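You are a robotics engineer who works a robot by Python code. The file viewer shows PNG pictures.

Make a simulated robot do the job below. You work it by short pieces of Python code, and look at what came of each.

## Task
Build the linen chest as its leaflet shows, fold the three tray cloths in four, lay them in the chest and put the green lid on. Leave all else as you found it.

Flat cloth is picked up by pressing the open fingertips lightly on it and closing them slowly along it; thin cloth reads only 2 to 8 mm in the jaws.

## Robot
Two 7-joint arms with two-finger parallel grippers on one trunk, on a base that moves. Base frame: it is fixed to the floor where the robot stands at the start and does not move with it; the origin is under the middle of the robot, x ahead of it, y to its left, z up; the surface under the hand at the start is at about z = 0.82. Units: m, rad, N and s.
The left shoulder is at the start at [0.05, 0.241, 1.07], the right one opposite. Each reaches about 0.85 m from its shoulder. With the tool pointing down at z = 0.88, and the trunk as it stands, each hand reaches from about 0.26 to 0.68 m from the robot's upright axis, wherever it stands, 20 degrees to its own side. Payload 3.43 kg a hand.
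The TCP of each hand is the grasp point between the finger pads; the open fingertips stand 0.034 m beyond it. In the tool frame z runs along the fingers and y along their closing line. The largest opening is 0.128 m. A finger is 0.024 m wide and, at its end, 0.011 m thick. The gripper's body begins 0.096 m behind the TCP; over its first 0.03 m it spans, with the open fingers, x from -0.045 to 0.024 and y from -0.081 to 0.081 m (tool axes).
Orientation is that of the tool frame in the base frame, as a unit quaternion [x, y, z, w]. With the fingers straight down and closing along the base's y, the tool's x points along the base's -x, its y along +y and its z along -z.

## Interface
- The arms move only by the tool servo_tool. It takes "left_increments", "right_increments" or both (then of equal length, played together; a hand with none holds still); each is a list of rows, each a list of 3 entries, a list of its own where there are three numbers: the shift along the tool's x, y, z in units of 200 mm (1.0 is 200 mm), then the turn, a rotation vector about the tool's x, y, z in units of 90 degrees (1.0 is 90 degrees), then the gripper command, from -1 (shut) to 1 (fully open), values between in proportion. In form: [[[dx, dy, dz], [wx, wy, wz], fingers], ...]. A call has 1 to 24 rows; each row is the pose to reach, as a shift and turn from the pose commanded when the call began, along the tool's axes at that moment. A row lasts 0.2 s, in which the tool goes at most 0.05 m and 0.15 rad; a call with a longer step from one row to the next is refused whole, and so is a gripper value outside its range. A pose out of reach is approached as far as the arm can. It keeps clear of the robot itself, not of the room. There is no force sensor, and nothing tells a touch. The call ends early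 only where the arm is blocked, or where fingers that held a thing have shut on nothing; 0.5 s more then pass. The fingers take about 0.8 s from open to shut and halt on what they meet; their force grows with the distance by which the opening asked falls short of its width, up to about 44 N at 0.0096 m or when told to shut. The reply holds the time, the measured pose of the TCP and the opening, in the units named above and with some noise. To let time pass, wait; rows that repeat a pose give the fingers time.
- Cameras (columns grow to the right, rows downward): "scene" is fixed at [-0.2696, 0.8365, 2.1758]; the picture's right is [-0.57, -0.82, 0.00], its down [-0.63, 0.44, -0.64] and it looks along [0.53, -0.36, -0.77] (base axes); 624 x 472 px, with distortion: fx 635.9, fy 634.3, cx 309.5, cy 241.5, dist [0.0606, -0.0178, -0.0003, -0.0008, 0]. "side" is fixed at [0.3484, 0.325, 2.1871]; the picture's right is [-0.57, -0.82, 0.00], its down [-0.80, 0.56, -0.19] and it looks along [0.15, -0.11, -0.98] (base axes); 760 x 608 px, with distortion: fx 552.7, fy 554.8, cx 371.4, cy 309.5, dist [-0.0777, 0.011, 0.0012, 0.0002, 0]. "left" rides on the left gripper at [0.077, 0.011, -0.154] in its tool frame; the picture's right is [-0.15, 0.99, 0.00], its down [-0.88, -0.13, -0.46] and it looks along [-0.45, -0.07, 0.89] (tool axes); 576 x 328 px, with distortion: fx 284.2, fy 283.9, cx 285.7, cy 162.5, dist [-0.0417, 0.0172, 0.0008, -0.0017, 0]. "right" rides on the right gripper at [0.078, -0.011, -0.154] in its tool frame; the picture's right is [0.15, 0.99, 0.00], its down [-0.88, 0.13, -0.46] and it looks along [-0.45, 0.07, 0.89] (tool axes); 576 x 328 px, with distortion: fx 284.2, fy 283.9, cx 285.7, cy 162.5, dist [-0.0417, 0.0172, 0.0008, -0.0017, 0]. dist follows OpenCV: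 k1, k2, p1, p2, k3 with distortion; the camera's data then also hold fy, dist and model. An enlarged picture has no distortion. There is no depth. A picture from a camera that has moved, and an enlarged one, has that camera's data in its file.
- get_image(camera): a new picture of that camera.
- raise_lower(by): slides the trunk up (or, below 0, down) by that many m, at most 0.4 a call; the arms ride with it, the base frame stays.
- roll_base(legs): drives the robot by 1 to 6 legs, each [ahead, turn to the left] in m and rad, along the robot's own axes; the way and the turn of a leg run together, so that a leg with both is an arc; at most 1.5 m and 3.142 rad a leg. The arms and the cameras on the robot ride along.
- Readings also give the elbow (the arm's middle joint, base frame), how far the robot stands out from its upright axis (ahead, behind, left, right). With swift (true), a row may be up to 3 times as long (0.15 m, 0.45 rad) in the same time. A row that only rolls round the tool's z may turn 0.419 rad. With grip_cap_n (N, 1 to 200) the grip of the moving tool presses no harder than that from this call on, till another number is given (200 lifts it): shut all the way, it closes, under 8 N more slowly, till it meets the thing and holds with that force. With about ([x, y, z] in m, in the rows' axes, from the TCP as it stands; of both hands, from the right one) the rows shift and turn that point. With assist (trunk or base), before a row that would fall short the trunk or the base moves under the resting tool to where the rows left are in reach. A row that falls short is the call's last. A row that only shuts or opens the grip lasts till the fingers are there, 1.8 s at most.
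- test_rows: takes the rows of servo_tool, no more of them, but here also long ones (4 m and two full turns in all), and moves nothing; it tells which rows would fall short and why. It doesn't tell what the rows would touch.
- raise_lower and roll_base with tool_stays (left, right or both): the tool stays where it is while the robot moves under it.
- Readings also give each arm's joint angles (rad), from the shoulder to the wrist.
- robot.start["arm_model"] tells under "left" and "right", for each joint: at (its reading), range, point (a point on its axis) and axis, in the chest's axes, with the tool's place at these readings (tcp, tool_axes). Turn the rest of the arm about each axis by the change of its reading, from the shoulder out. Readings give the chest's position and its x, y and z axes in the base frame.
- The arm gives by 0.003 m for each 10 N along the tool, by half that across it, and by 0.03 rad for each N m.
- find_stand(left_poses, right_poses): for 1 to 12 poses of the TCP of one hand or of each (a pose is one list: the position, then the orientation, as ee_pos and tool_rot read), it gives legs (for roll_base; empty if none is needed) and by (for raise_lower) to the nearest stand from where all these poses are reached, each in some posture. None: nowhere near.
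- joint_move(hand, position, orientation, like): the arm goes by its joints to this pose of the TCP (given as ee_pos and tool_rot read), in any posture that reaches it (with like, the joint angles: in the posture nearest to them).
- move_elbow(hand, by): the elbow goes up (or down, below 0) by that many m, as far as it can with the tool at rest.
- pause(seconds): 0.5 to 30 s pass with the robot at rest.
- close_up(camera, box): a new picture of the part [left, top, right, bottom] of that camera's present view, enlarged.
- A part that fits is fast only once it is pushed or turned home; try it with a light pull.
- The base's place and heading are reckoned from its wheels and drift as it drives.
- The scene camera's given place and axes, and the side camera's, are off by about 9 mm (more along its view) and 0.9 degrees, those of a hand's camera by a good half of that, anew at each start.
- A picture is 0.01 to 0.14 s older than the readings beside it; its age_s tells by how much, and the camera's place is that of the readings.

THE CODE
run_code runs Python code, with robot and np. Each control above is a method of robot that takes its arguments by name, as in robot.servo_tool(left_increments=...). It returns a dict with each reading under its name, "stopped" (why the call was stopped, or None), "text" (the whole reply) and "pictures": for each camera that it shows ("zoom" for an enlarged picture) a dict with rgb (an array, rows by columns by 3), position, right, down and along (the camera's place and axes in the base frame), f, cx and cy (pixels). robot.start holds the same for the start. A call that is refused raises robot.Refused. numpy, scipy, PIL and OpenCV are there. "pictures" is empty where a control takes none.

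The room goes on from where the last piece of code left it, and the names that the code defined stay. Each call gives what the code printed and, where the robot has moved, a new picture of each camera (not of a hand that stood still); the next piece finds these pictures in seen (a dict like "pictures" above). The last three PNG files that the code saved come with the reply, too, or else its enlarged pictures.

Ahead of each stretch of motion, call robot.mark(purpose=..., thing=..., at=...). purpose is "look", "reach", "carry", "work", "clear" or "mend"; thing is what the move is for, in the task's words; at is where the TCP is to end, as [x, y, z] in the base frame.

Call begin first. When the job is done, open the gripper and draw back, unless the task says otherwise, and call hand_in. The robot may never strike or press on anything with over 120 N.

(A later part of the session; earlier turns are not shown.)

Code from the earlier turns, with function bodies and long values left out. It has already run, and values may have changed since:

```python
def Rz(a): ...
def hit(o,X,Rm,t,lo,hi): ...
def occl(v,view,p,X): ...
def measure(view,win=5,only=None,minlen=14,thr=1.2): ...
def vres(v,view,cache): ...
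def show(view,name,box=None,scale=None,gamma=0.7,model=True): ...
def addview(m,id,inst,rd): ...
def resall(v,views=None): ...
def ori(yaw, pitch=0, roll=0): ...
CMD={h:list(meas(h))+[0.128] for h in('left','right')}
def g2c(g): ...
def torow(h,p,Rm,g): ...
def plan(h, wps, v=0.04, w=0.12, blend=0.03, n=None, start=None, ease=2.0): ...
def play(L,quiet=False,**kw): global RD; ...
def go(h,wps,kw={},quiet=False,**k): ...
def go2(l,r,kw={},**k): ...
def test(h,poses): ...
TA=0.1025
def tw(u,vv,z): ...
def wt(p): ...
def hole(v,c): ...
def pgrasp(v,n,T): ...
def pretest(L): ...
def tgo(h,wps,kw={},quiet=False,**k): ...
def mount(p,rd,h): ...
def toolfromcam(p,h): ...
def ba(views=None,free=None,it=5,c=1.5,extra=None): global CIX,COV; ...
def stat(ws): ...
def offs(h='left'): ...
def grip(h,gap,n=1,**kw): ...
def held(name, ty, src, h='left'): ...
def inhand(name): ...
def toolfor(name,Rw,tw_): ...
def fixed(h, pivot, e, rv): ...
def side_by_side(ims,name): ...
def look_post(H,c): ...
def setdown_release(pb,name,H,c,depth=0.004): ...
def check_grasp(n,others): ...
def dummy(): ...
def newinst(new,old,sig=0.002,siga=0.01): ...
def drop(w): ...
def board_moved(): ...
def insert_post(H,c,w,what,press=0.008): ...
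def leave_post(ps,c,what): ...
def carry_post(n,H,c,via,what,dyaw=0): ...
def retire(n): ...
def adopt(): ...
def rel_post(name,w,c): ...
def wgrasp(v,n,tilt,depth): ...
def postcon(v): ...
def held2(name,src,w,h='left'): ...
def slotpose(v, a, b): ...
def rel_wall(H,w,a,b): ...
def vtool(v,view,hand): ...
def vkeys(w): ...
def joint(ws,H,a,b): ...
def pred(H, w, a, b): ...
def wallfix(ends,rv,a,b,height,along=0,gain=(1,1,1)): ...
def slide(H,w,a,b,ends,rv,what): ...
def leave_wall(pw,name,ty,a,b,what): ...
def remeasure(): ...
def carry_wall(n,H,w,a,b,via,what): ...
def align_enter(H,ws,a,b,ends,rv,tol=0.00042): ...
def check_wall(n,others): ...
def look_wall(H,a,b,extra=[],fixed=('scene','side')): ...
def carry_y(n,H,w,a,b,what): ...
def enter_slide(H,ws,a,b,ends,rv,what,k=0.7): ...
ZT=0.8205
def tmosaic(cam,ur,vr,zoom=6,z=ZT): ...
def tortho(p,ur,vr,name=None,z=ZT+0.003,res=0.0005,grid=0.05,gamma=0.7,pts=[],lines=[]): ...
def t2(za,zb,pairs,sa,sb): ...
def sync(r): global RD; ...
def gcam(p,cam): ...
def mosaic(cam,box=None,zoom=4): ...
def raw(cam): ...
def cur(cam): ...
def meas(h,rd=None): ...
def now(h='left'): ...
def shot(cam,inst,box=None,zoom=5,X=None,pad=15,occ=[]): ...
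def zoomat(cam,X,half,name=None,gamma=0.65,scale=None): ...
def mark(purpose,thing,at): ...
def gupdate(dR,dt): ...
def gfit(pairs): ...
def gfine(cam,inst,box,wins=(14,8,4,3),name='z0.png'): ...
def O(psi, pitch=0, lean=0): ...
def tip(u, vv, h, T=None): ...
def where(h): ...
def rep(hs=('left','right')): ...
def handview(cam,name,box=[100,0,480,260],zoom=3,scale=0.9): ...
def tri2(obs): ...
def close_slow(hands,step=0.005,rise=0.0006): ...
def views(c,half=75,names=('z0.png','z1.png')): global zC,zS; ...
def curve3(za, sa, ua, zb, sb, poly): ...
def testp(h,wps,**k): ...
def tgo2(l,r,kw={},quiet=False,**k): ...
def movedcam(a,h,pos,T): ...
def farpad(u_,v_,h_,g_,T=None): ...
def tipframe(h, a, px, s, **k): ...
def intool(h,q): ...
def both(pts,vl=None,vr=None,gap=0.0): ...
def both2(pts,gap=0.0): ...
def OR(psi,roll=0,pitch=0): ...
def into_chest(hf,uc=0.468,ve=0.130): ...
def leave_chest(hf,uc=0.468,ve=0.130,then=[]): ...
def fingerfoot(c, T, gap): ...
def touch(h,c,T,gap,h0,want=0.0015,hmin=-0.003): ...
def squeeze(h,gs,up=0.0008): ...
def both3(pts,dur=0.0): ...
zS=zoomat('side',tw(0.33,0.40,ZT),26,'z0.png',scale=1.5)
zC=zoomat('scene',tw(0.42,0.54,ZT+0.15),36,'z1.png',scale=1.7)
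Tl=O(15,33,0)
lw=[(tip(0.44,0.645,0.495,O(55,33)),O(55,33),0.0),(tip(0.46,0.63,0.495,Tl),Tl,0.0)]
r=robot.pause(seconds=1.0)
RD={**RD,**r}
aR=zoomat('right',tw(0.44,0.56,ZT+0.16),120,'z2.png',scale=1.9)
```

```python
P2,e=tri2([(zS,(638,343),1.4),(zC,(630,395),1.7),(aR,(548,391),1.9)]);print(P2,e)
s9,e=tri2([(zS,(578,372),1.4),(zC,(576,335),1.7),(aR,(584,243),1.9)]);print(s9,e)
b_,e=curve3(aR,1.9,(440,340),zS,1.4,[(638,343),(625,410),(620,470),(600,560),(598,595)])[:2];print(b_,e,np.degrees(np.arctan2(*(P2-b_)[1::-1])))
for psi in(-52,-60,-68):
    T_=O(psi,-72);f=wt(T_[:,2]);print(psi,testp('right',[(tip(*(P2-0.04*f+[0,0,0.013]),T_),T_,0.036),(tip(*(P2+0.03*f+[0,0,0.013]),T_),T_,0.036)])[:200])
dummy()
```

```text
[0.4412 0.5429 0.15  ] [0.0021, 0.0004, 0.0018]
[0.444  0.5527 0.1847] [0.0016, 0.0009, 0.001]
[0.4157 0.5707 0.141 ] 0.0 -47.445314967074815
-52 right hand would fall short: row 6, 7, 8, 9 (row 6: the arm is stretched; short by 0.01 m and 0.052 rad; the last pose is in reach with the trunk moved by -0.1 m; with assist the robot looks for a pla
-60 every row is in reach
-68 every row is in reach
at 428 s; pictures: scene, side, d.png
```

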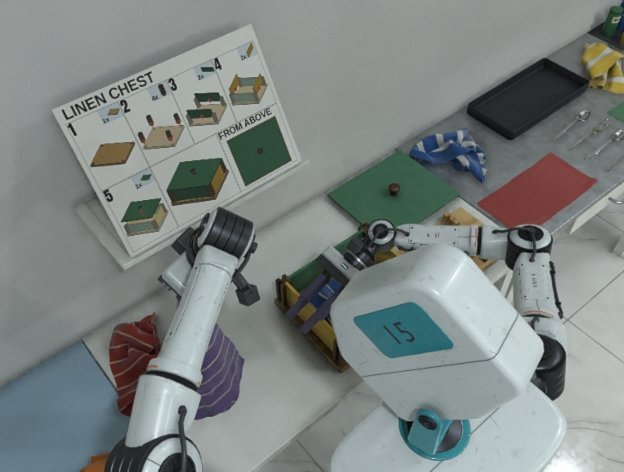

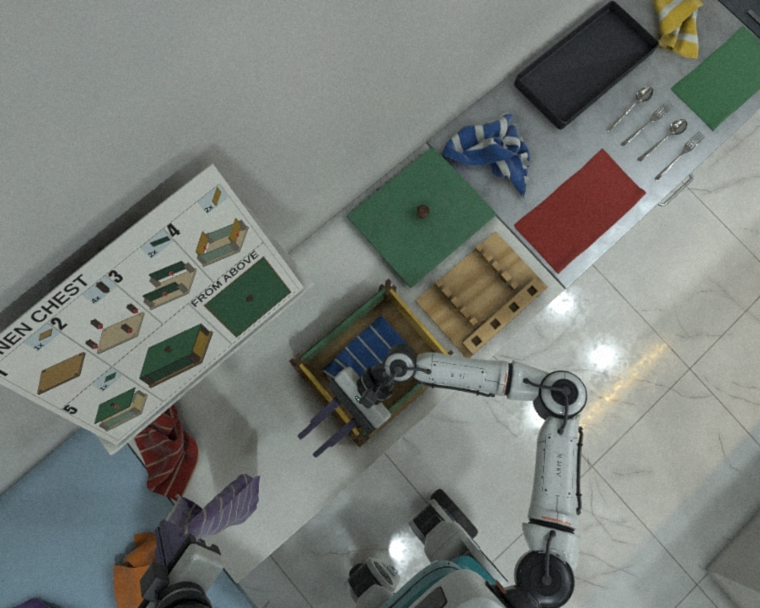

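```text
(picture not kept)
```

```python
Tr=O(-66,-72);f=wt(Tr[:,2]);Pe=np.array([0.415,0.55,0.163])
Tl=O(-5,33,0)
mark('mend','purple tray cloth',tip(*(Pe+0.028*f),Tr))
tgo2([(tip(0.46,0.63,0.495,Tl),Tl,0.0)],[(tip(*(Pe-0.045*f),Tr),Tr,0.036)],v=0.015,w=0.045)
views((0.42,0.55,ZT+0.17),40)
aR=zoomat('right',tw(0.42,0.55,ZT+0.16),90,'z2.png',scale=1.9)
```

```text
left t=431.0 tip [0.4597 0.6301 0.4937] err [-0.7  1.4 -1.6] gap 0.0017 q [ 2.59  0.57 -1.91  1.56 -1.15  1.42 -2.3 ] elb [0.13 0.88 1.44]
right t=431.0 tip [0.4335 0.5112 0.1773] err [1.1 0.3 0.5] gap 0.0364 q [ 1.28  0.4  -1.44  0.92 -0.52  1.41 -1.69] elb [0.27 0.14 1.13]
at 431 s; pictures: scene, right, left, side, z0.png, z1.png, z2.png
```

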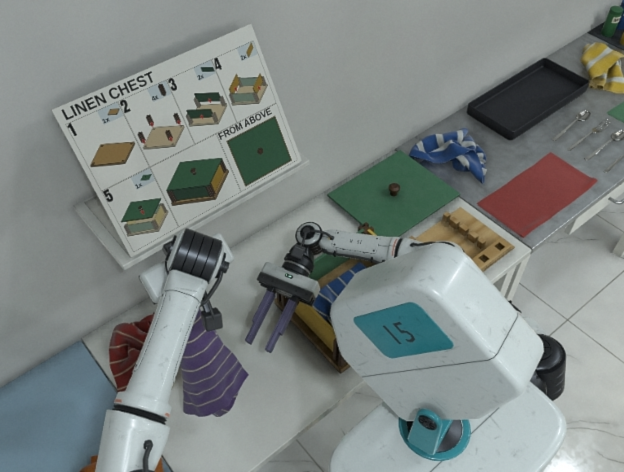

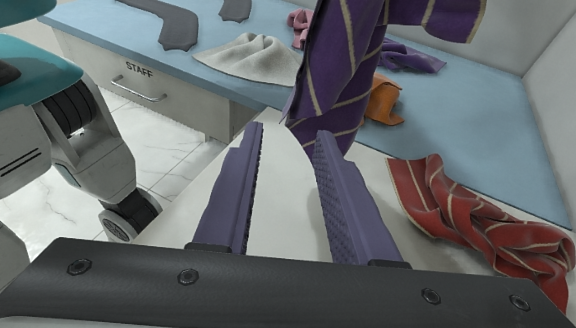

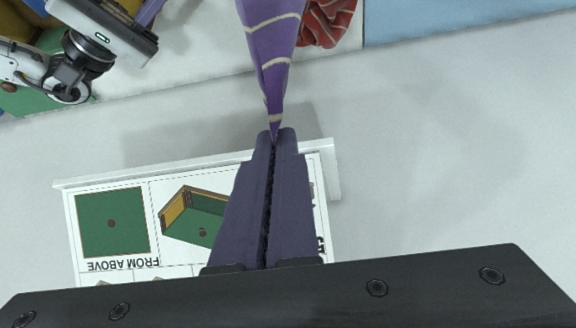

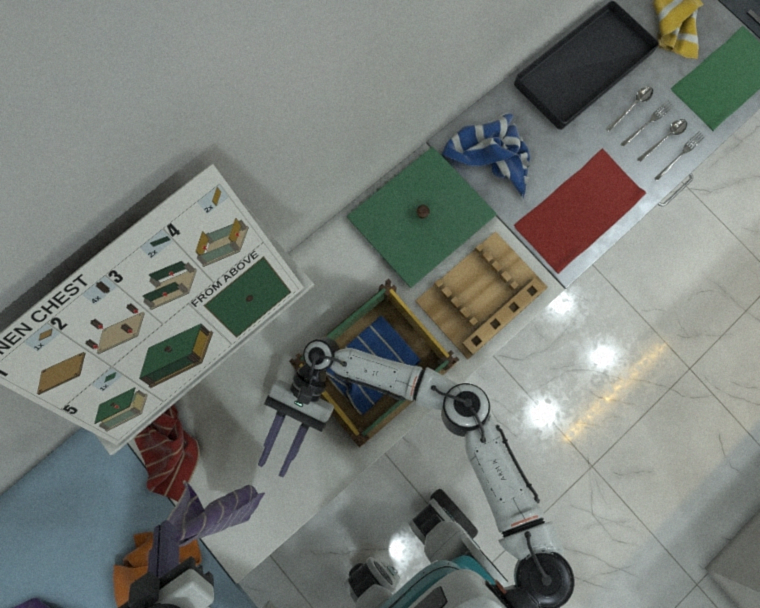

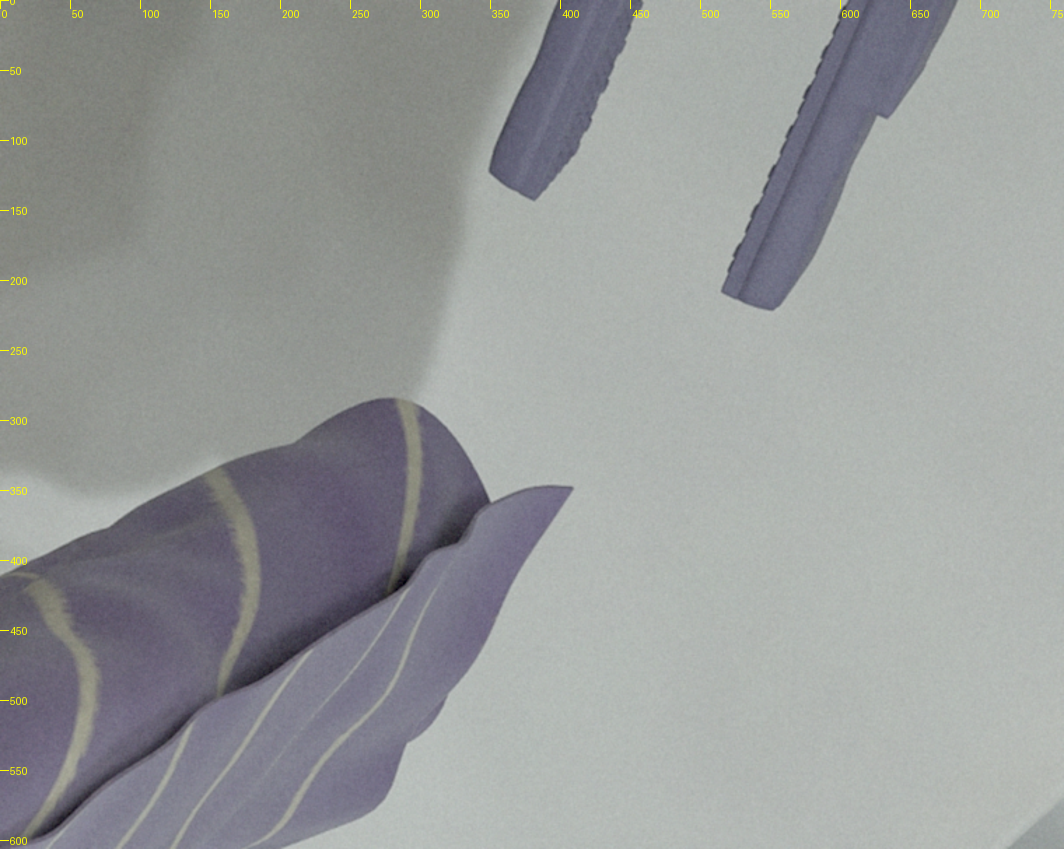

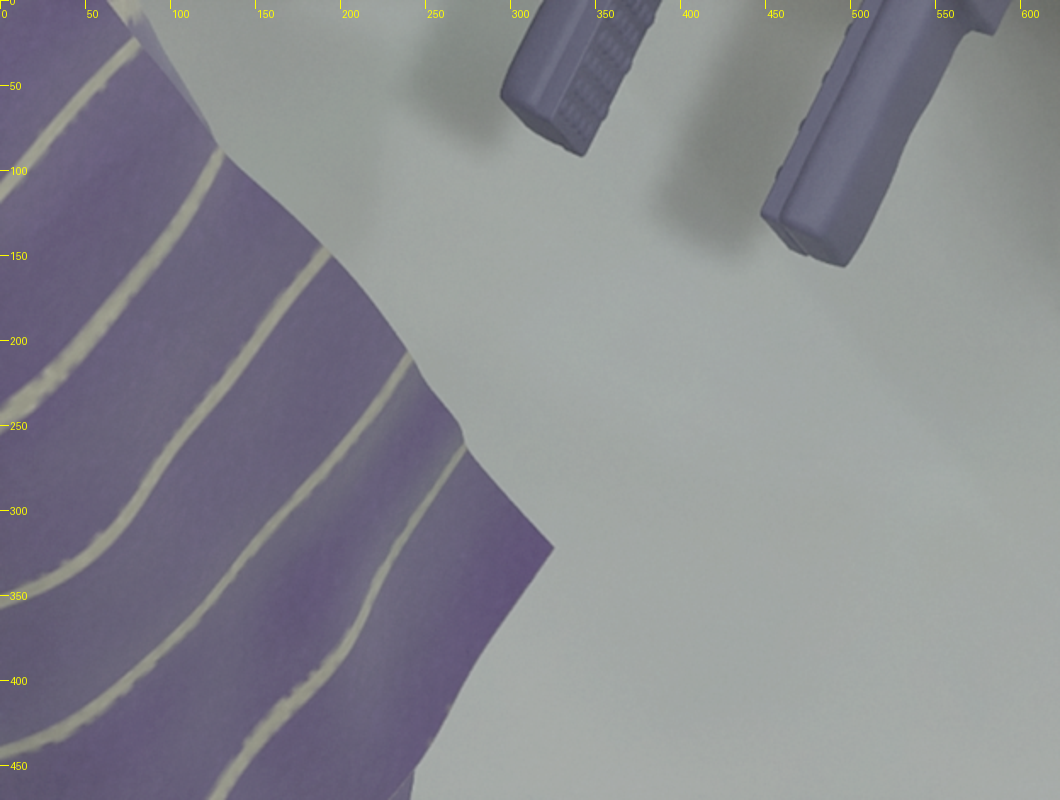

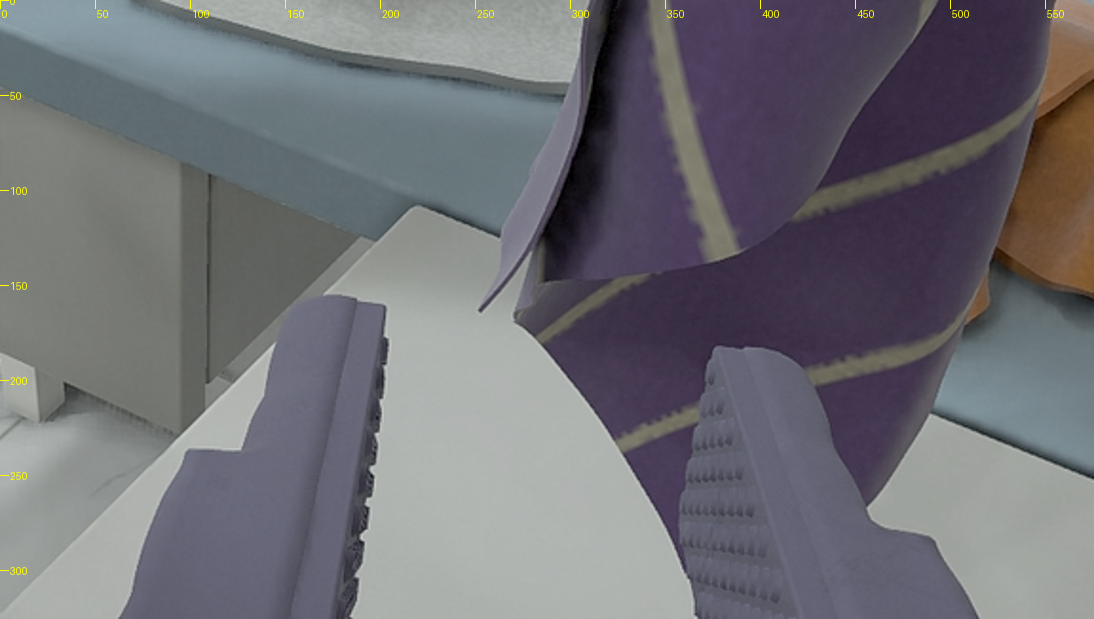

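```python
q,err=tri2([(aR,(479,311),1.9),(zC,(554,547),1.7),(zS,(574,487),1.4)])
print(q,err,intool('right',q))
```

```text
[0.4068 0.557  0.1495] [0.0004, 0.0001, 0.0003] [-0.01   -0.0058  0.0587]
at 431 s; pictures: none, as the robot has not moved
```

```python
views((0.41,0.55,ZT+0.18),60)
aR=handview('right','z2.png',[170,40,430,240],zoom=3,scale=1.5)
print(where('right'),where('left'))
T=CMD['right'][1];print((Rz(-TA)@T).round(2))
```

```text
[0.4335 0.5112 0.1773] [0.4597 0.6301 0.4937]
[[-0.13  0.91 -0.39]
 [ 0.28  0.41  0.87]
 [ 0.95 -0.   -0.31]]
at 431 s; pictures: z0.png, z1.png, z2.png
```

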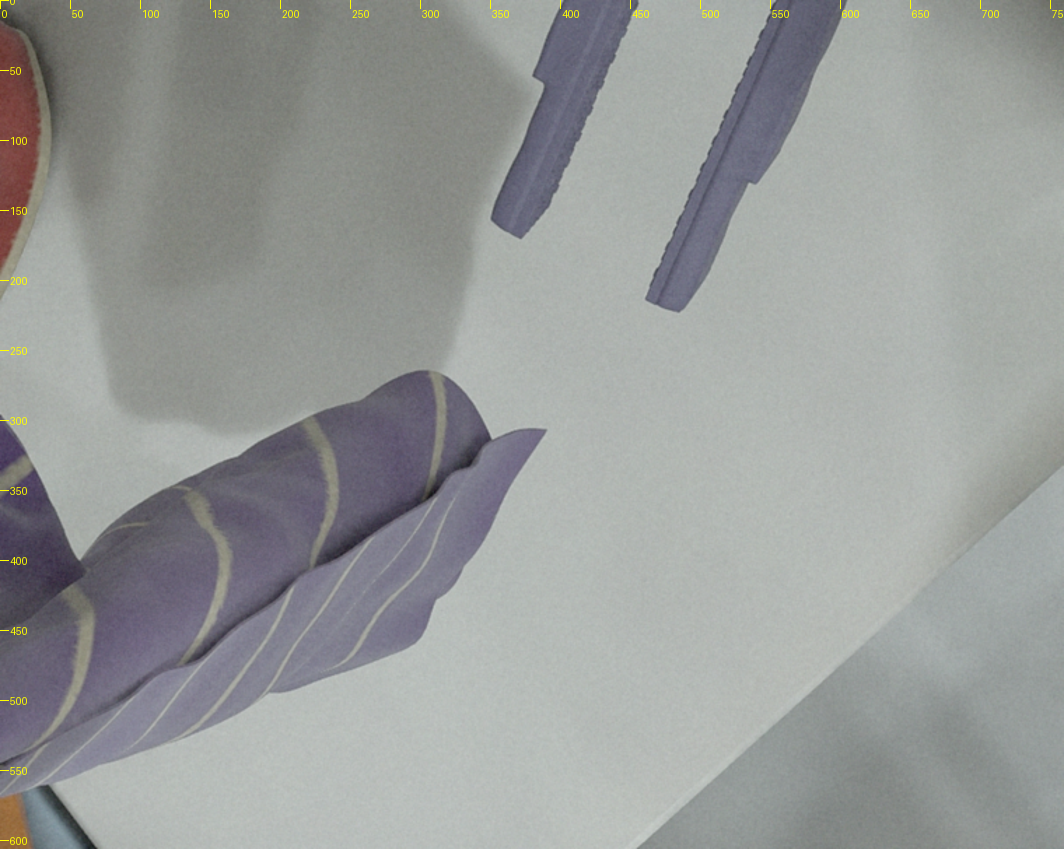

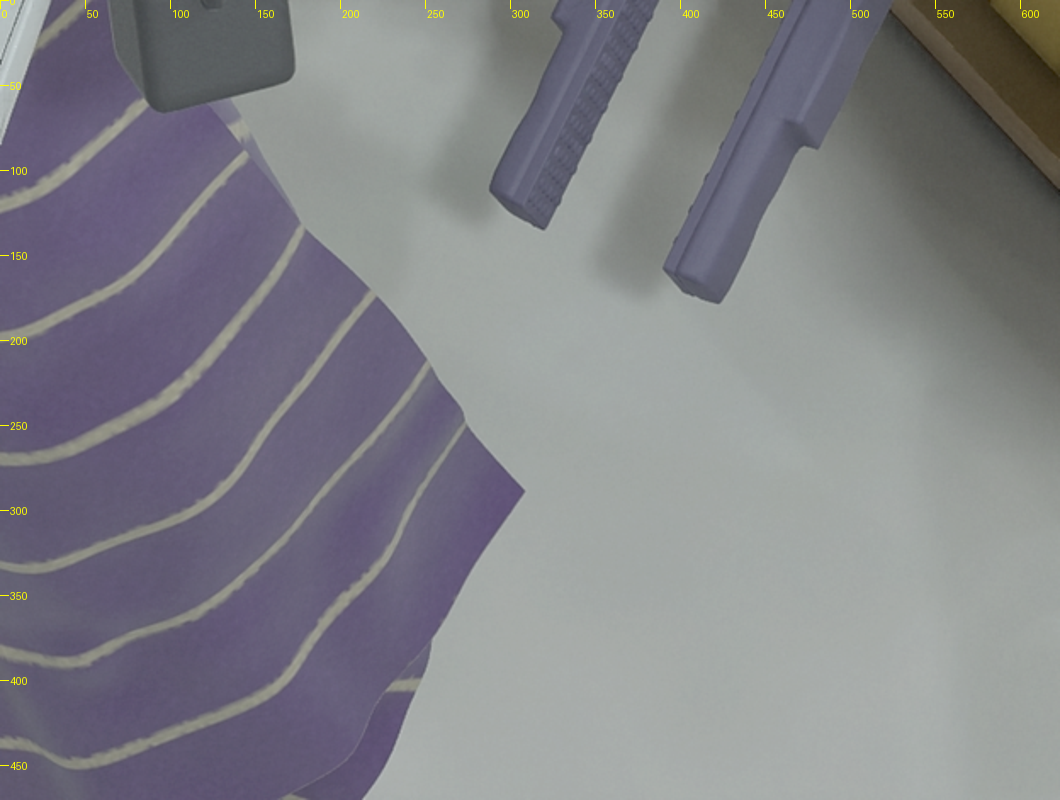

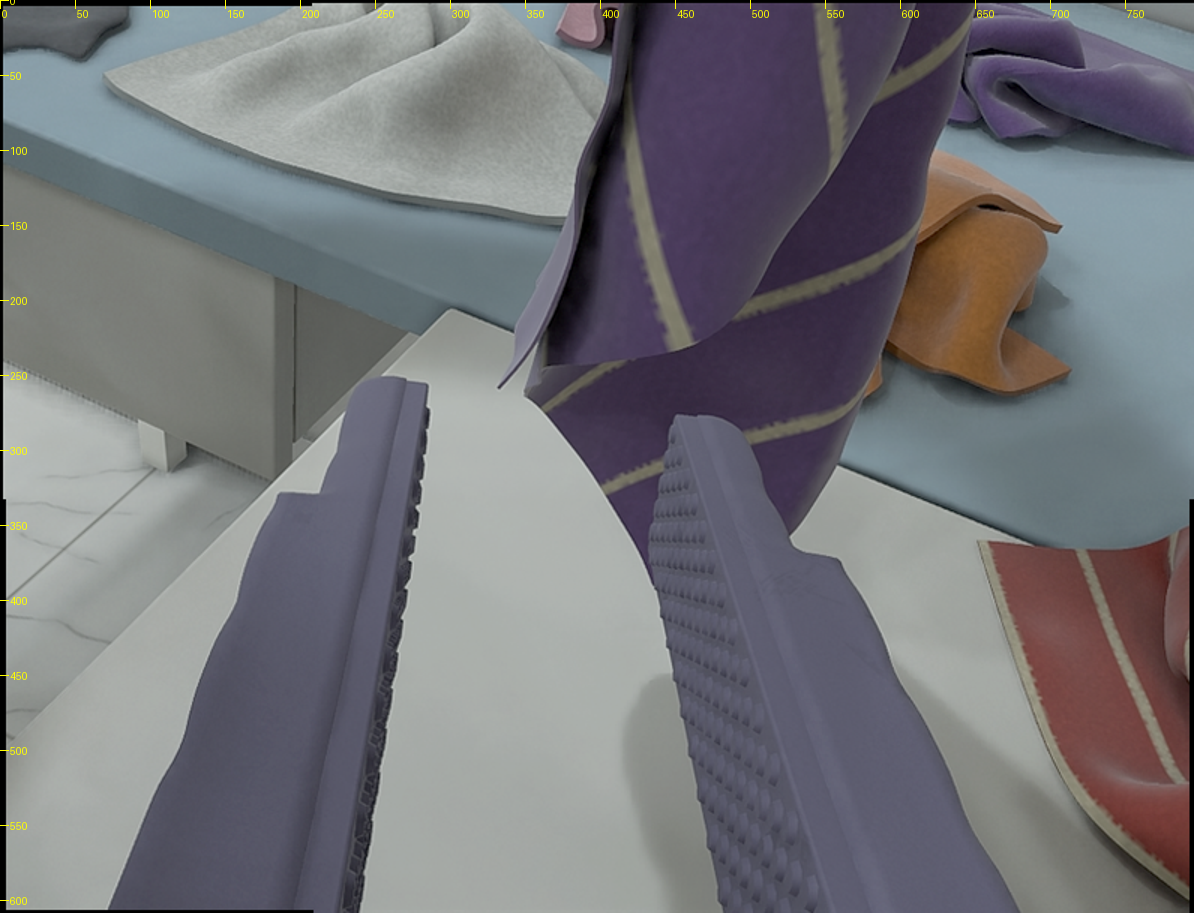

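```python
q,err=tri2([(aR,(499,387),1.5),(zC,(525,491),1.7),(zS,(546,430),1.4)]);print('P2',q,err,intool('right',q))
qP2=q
# s9 on long edge
for pc,ps in [((466,424),(476,466)),((429,362),(446,490))]:
    q,err=tri2([(zC,pc,1.7),(zS,ps,1.4)]);print(q,err,intool('right',q))
# bulge stripe
import itertools
sS=np.array([(437,372),(441,410),(440,450),(428,497)]);sR=np.array([(628,100),(638,170),(655,240),(672,295),(690,345)])
def dens(a,n=12): return np.concatenate([np.linspace(a[i],a[i+1],n,endpoint=False) for i in range(len(a)-1)])
for p in sS:
    best=min(((tri2([(zS,p,1.4),(aR,r_,1.5)]),tuple(r_)) for r_ in dens(sR)),key=lambda t:sum(t[0][1]))
    print(p,best,intool('right',best[0][0]))
```

```text
P2 [0.4069 0.5572 0.1497] [0.0004, 0.0002, 0.0002] [-0.0097 -0.0056  0.0588]
[0.4107 0.568  0.1896] [0.0007, 0.0007] [0.0307 0.0024 0.0543]
[0.4118 0.5717 0.2205] [0.0012, 0.0012] [0.061  0.0051 0.0475]
[437 372] ((array([0.4381, 0.5645, 0.1754]), [0.0, 0.0]), (np.float64(681.0), np.float64(320.0))) [0.0126 0.0259 0.0451]
[441 410] ((array([0.429 , 0.5671, 0.1875]), [0.0, 0.0]), (np.float64(655.0), np.float64(240.0))) [0.026  0.0188 0.0471]
[440 450] ((array([0.4206, 0.5704, 0.2014]), [0.0, 0.0]), (np.float64(634.6666666666666), np.float64(146.66666666666666))) [0.0413 0.0125 0.0489]
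[428 497] ((array([0.4138, 0.58  , 0.2042]), [0.0008, 0.0008]), (np.float64(628.0), np.float64(100.0))) [0.0475 0.0103 0.059 ]
at 431 s; pictures: none, as the robot has not moved
```

```python
poly=[(380,392),(410,375),(437,372),(460,386),(478,412),(491,440),(500,470)]
for p in [(690,345),(650,356),(600,364),(560,367),(545,368)]:
    q,e,pp=curve3(aR,1.5,p,zS,1.4,poly);print(p,q.round(4),e,pp.round(),intool('right',q))
print('short edge')
poly=[(546,430),(520,465),(490,520),(462,572),(435,600),(420,642)]
for p in [(500,527),(470,570),(432,640),(390,685)]:
    q,e,pp=curve3(zC,1.7,p,zS,1.4,poly);print(p,q.round(4),e,pp.round(),intool('right',q))
aR2=handview('right','z2.png',[240,70,340,160],zoom=6,scale=1.6)
```

```text
(690, 345) [0.4401 0.5688 0.168 ] 0.0 [426. 373.] [0.0065 0.0295 0.0503]
(650, 356) [0.4339 0.5654 0.1646] 0.0 [452. 381.] [0.0032 0.0224 0.0509]
(600, 364) [0.4241 0.5667 0.1574] 0.0 [476. 408.] [-0.002  0.014  0.058]
(560, 367) [0.4148 0.5705 0.15  ] 0.0 [491. 440.] [-0.0067  0.007   0.0672]
(545, 368) [0.4107 0.573  0.1463] 0.0 [496. 456.] [-0.009   0.0043  0.0721]
short edge
(500, 527) [0.405  0.5661 0.1452] 0.0 [528. 454.] [-0.0112 -0.0037  0.0687]
(470, 570) [0.4014 0.5777 0.1433] 0.0 [506. 492.] [-0.0093 -0.0023  0.0808]
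(432, 640) [0.3961 0.5934 0.1354] 0.0 [479. 540.] [-0.0117 -0.0007  0.0989]
(390, 685) [0.392  0.6082 0.1375] 0.0 [446. 588.] [-0.0049  0.0015  0.1126]
at 431 s; pictures: z2.png
```

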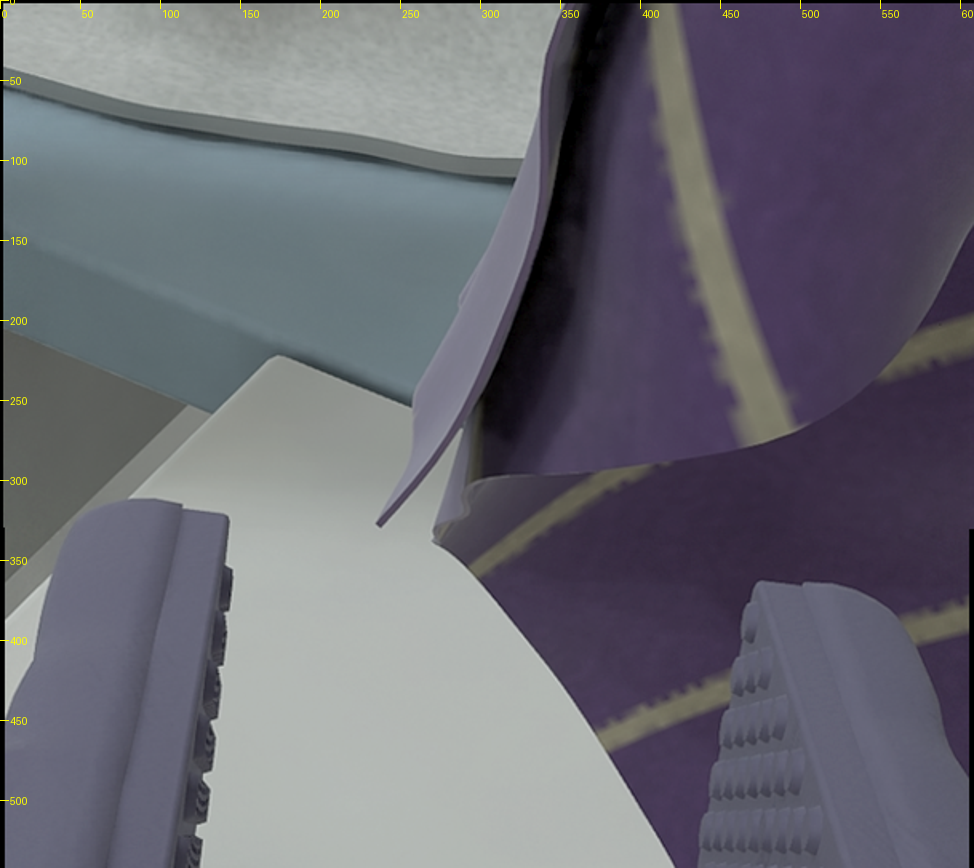

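```python
p0,T,_=CMD['right'];p0=p0.copy()
W=[(p0+T@np.array([0.002,-0.0065,0.045]),T,0.021,1),(p0+T@np.array([0.002,-0.0065,0.066]),T,0.021,0.5),(p0+T@np.array([0.002,-0.015,0.085]),T,0.021,0.4)]
mark('reach','tray cloth',W[-1][0])
tgo('right',W,v=0.02,blend=0.004)
views((0.40,0.565,ZT+0.16),45)
aR=handview('right','z2.png',[200,60,400,220],zoom=4,scale=1.4)
```

```text
right t=433.4 tip [0.3857 0.5798 0.1531] err [0.1 0.6 0.7] gap 0.0218 q [ 1.21  0.38 -1.46  1.15 -0.58  1.17 -1.62] elb [0.27 0.15 1.11]
at 434 s; pictures: scene, right, side, z0.png, z1.png, z2.png
```

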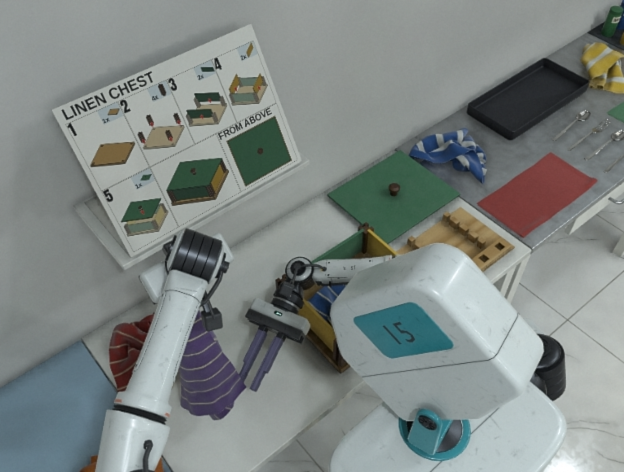

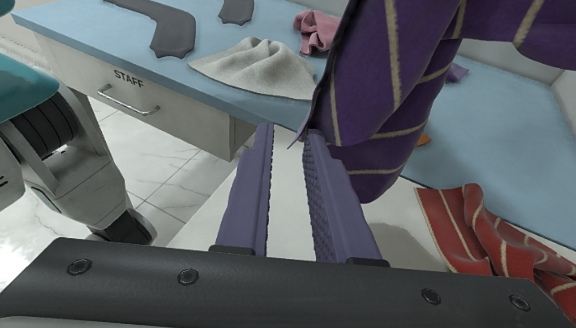

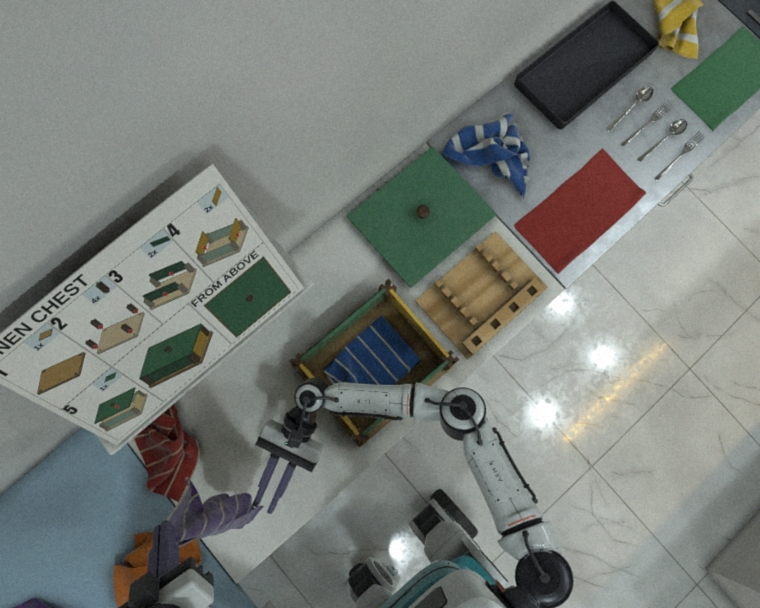

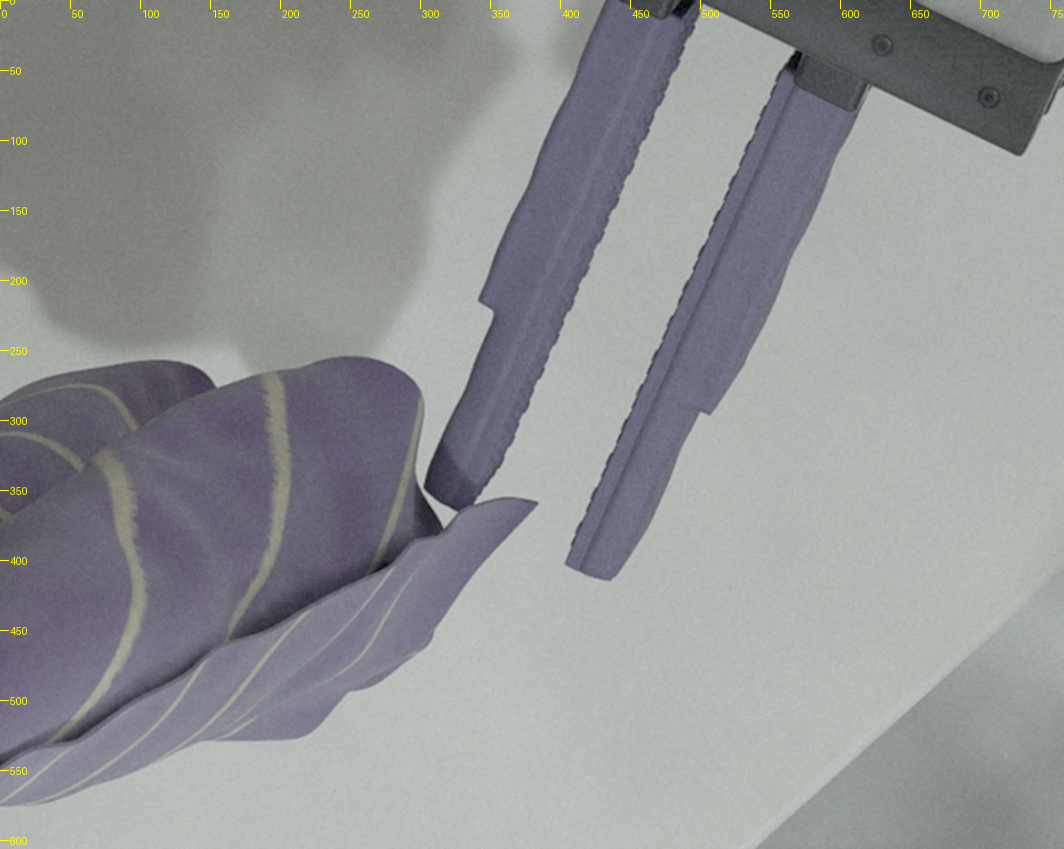

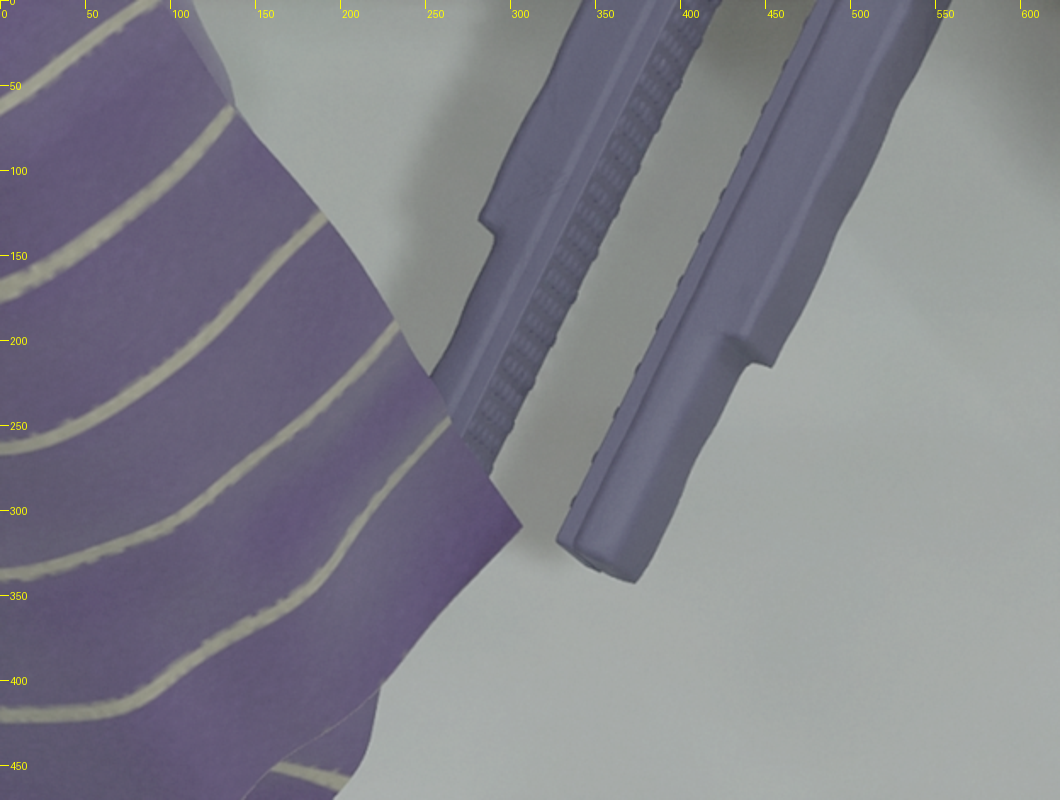

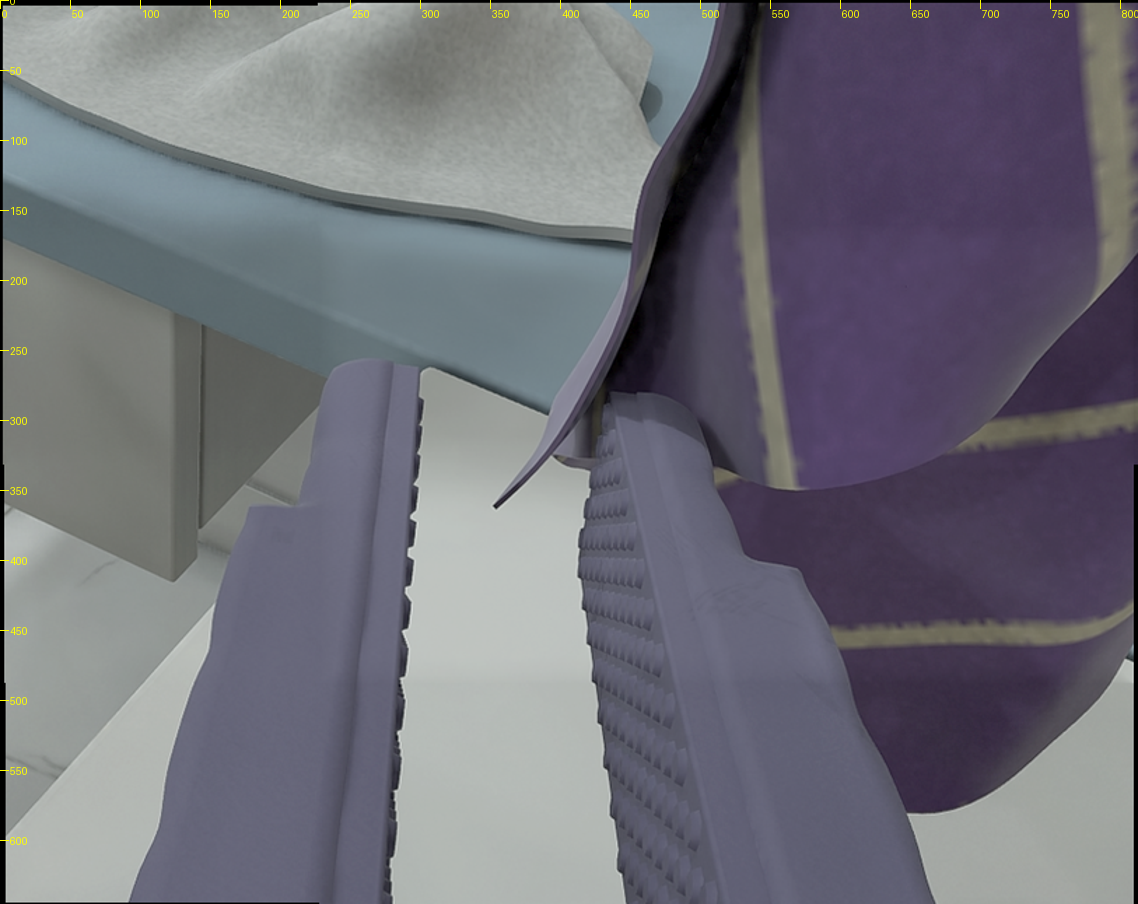

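```python
q,err=tri2([(aR,(494,508),1.4),(zC,(523,527),1.7),(zS,(538,503),1.4)]);print('P2',q,err,intool('right',q))
poly=[(538,503),(510,497),(480,502),(460,512),(440,533),(420,538),(392,565),(372,575)]
for p in [(490,480),(470,450),(450,418),(397,325)]:
    q,e,pp=curve3(zC,1.7,p,zS,1.4,poly);print(p,q.round(4),e,pp.round(),intool('right',q))
poly=[(422,400),(415,450),(420,490),(440,525)]
for p in [(790,490),(745,480),(715,468)]:
    q,e,pp=curve3(aR,1.4,p,zS,1.4,poly);print(p,q.round(4),e,pp.round(),intool('right',q))
```

```text
P2 [0.3873 0.5776 0.1467] [0.0005, 0.0005, 0.0008] [-0.0069  0.0005 -0.0005]
(490, 480) [0.392  0.5794 0.1601] 0.0 [507. 498.] [ 0.0057  0.0057 -0.005 ]
(470, 450) [0.3944 0.5809 0.1696] 0.0 [485. 501.] [ 0.0148  0.0085 -0.0075]
(450, 418) [0.3959 0.5828 0.1813] 0.0 [462. 511.] [ 0.0263  0.0108 -0.0101]
(397, 325) [0.3967 0.5888 0.2203] 0.0 [396. 561.] [ 0.0649  0.0142 -0.0173]
(790, 490) [0.4202 0.5794 0.1659] 0.0015 [422. 400.] [ 0.0075  0.0315 -0.0177]
(745, 480) [0.416  0.5832 0.1618] 0.0 [419. 421.] [ 0.0052  0.0291 -0.0114]
(715, 468) [0.4112 0.5894 0.1566] 0.0 [416. 456.] [ 0.0026  0.0272 -0.0025]
at 434 s; pictures: none, as the robot has not moved
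```

```python
p0,T,_=CMD['right'];p0=p0.copy()
rows=[(p0+T@np.array([0.001*i/5,0.001*i,0.003*i]),T,g_) for i,g_ in zip(range(1,6),[0.021,0.021,0.018,0.015,0.012])]
mark('reach','tray cloth',rows[-1][0])
play({'right':rows})
views((0.39,0.595,ZT+0.155),35)
aR=handview('right','z2.png',[220,70,380,200],zoom=5,scale=1.4)
```

```text
right t=435.5 tip [0.3845 0.5952 0.1491] err [0.4 0.7 0.3] gap 0.0117 q [ 1.22  0.34 -1.49  1.13 -0.55  1.15 -1.63] elb [0.27 0.16 1.11]
at 436 s; pictures: scene, right, side, z0.png, z1.png, z2.png
```

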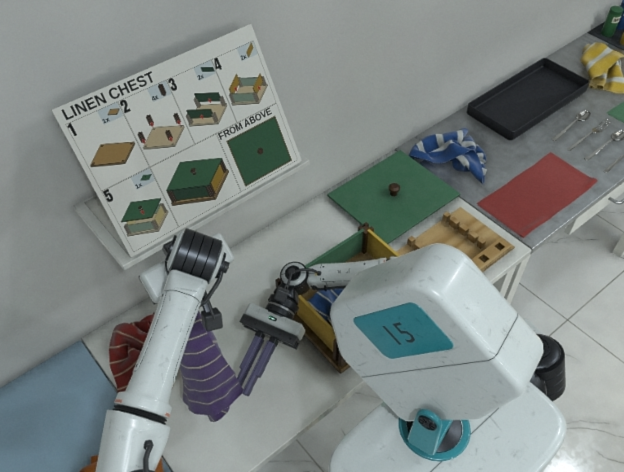

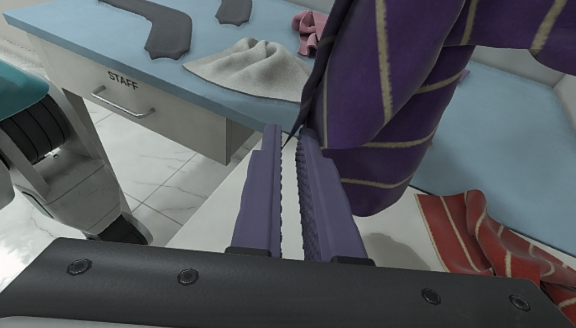

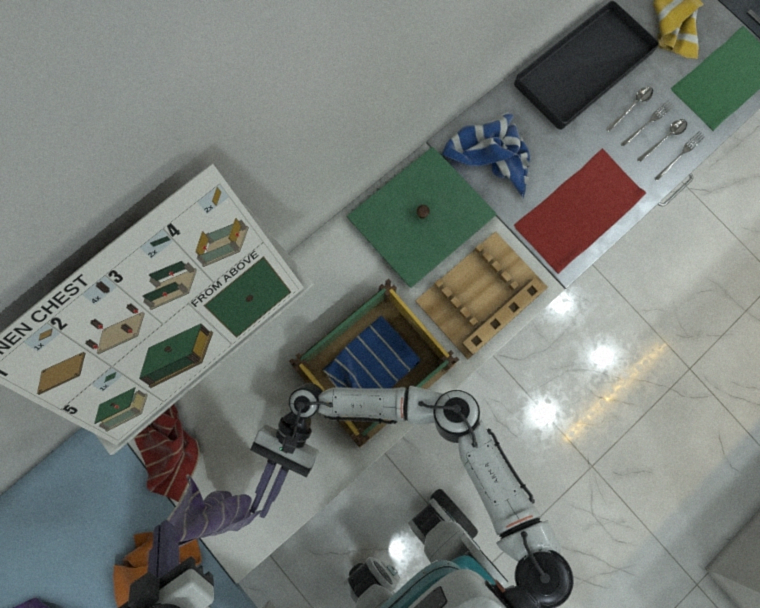

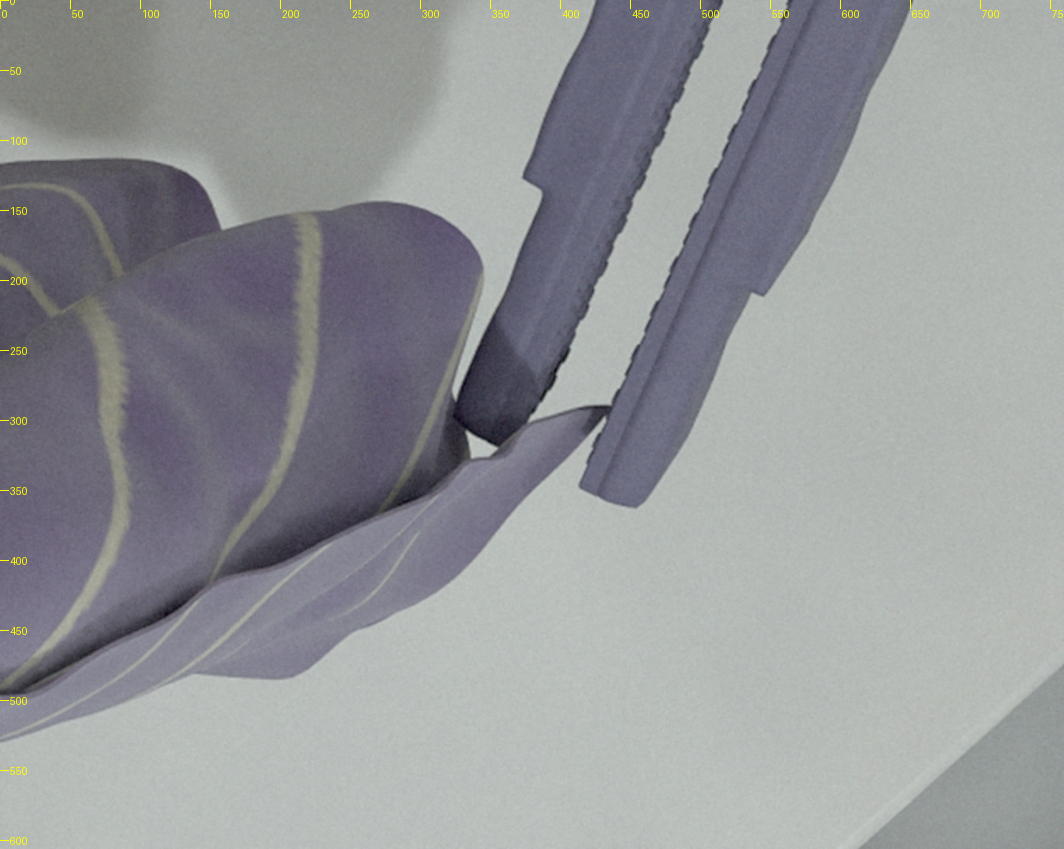

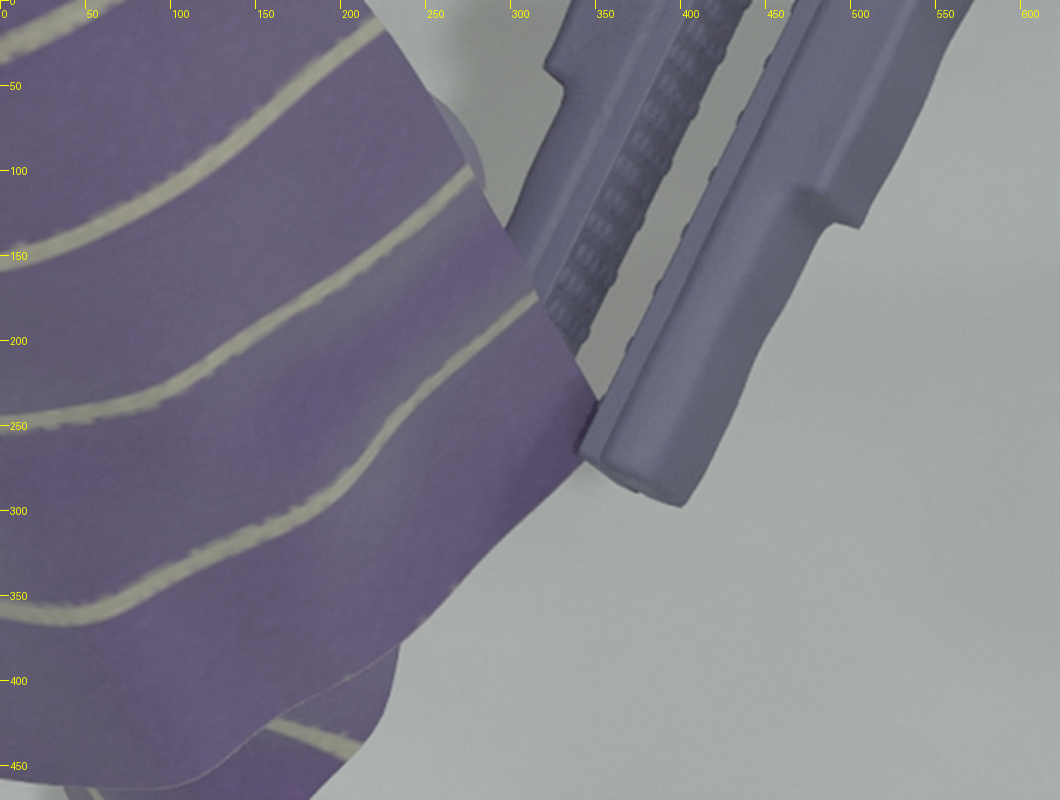

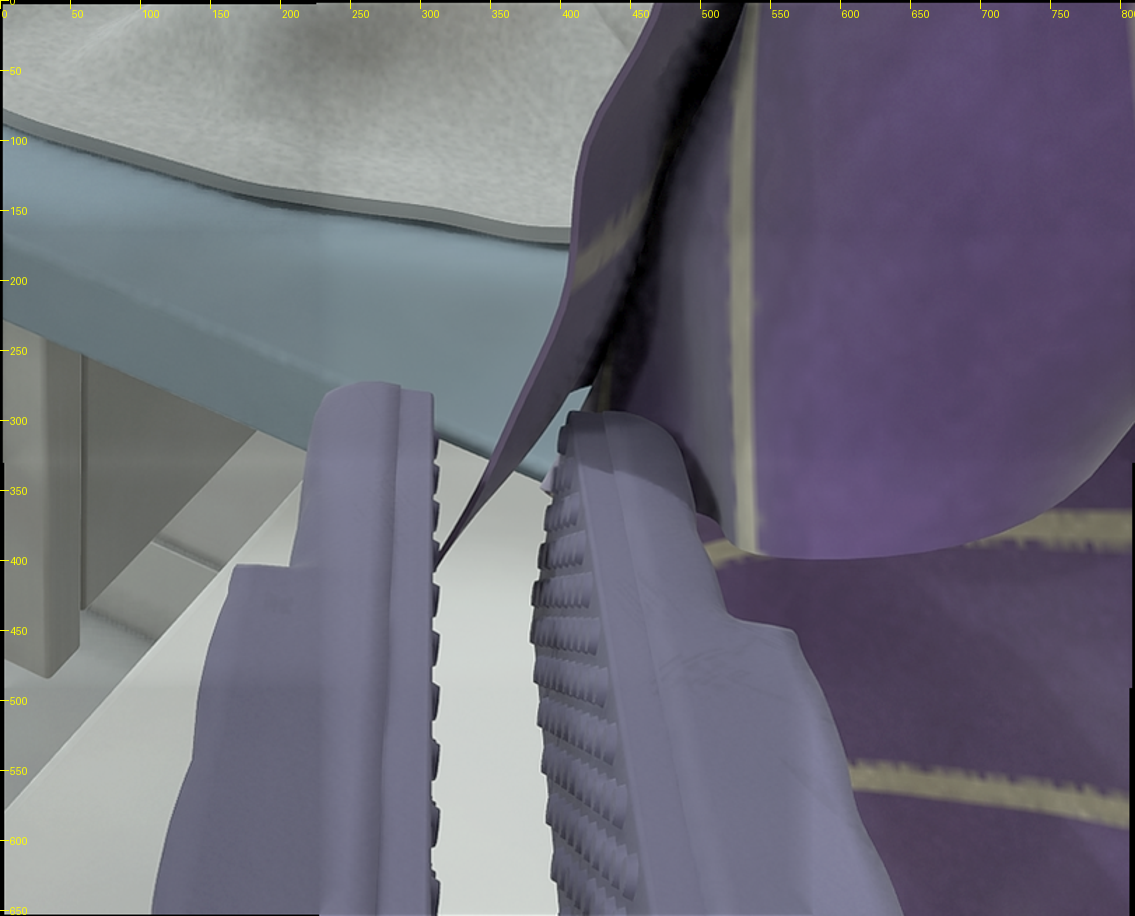

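```python
q,err=tri2([(aR,(436,567),1.4),(zS,(610,406),1.4)]);print('P2',q,err,intool('right',q))
poly=[(610,406),(570,410),(530,422),(500,455),(470,460),(435,493),(380,514)]
for p in [(597,400),(572,352),(538,296),(470,170)]:
    q,e,pp=curve3(zC,1.7,p,zS,1.4,poly);print(p,q.round(4),e,pp.round(),intool('right',q))
```

```text
P2 [0.3842 0.587  0.1455] [0.0005, 0.0005] [-0.0058 -0.0037 -0.0059]
(597, 400) [0.3854 0.5873 0.1526] 0.0 [592. 408.] [ 0.001  -0.0024 -0.0083]
(572, 352) [0.3879 0.5883 0.164 ] 0.0 [564. 412.] [ 0.0118  0.0004 -0.0119]
(538, 296) [0.3902 0.5905 0.1794] 0.0 [526. 427.] [ 0.0267  0.0034 -0.0157]
(470, 170) [0.3916 0.5959 0.2188] 0.0 [441. 487.] [ 0.0655  0.0072 -0.0238]
at 436 s; pictures: none, as the robot has not moved
```

```python
p0,T,_=CMD['right'];p0=p0.copy()
rows=[(p0+T@np.array([0.0,0.0016*i,0.005*i]),T,0.012) for i in range(1,5)]
rows+=[(rows[-1][0],T,0.0)]
mark('reach','tray cloth',rows[-1][0])
play({'right':rows})
views((0.385,0.61,ZT+0.15),35)
aR=handview('right','z2.png',[220,70,380,200],zoom=5,scale=1.4)
```

```text
right t=442.1 tip [0.3829 0.6149 0.1424] err [ 0.6  0.4 -0.2] gap 0.0019 q [ 1.21  0.28 -1.5   1.09 -0.56  1.12 -1.63] elb [0.28 0.18 1.11]
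at 442 s; pictures: scene, right, side, z0.png, z1.png, z2.png
```

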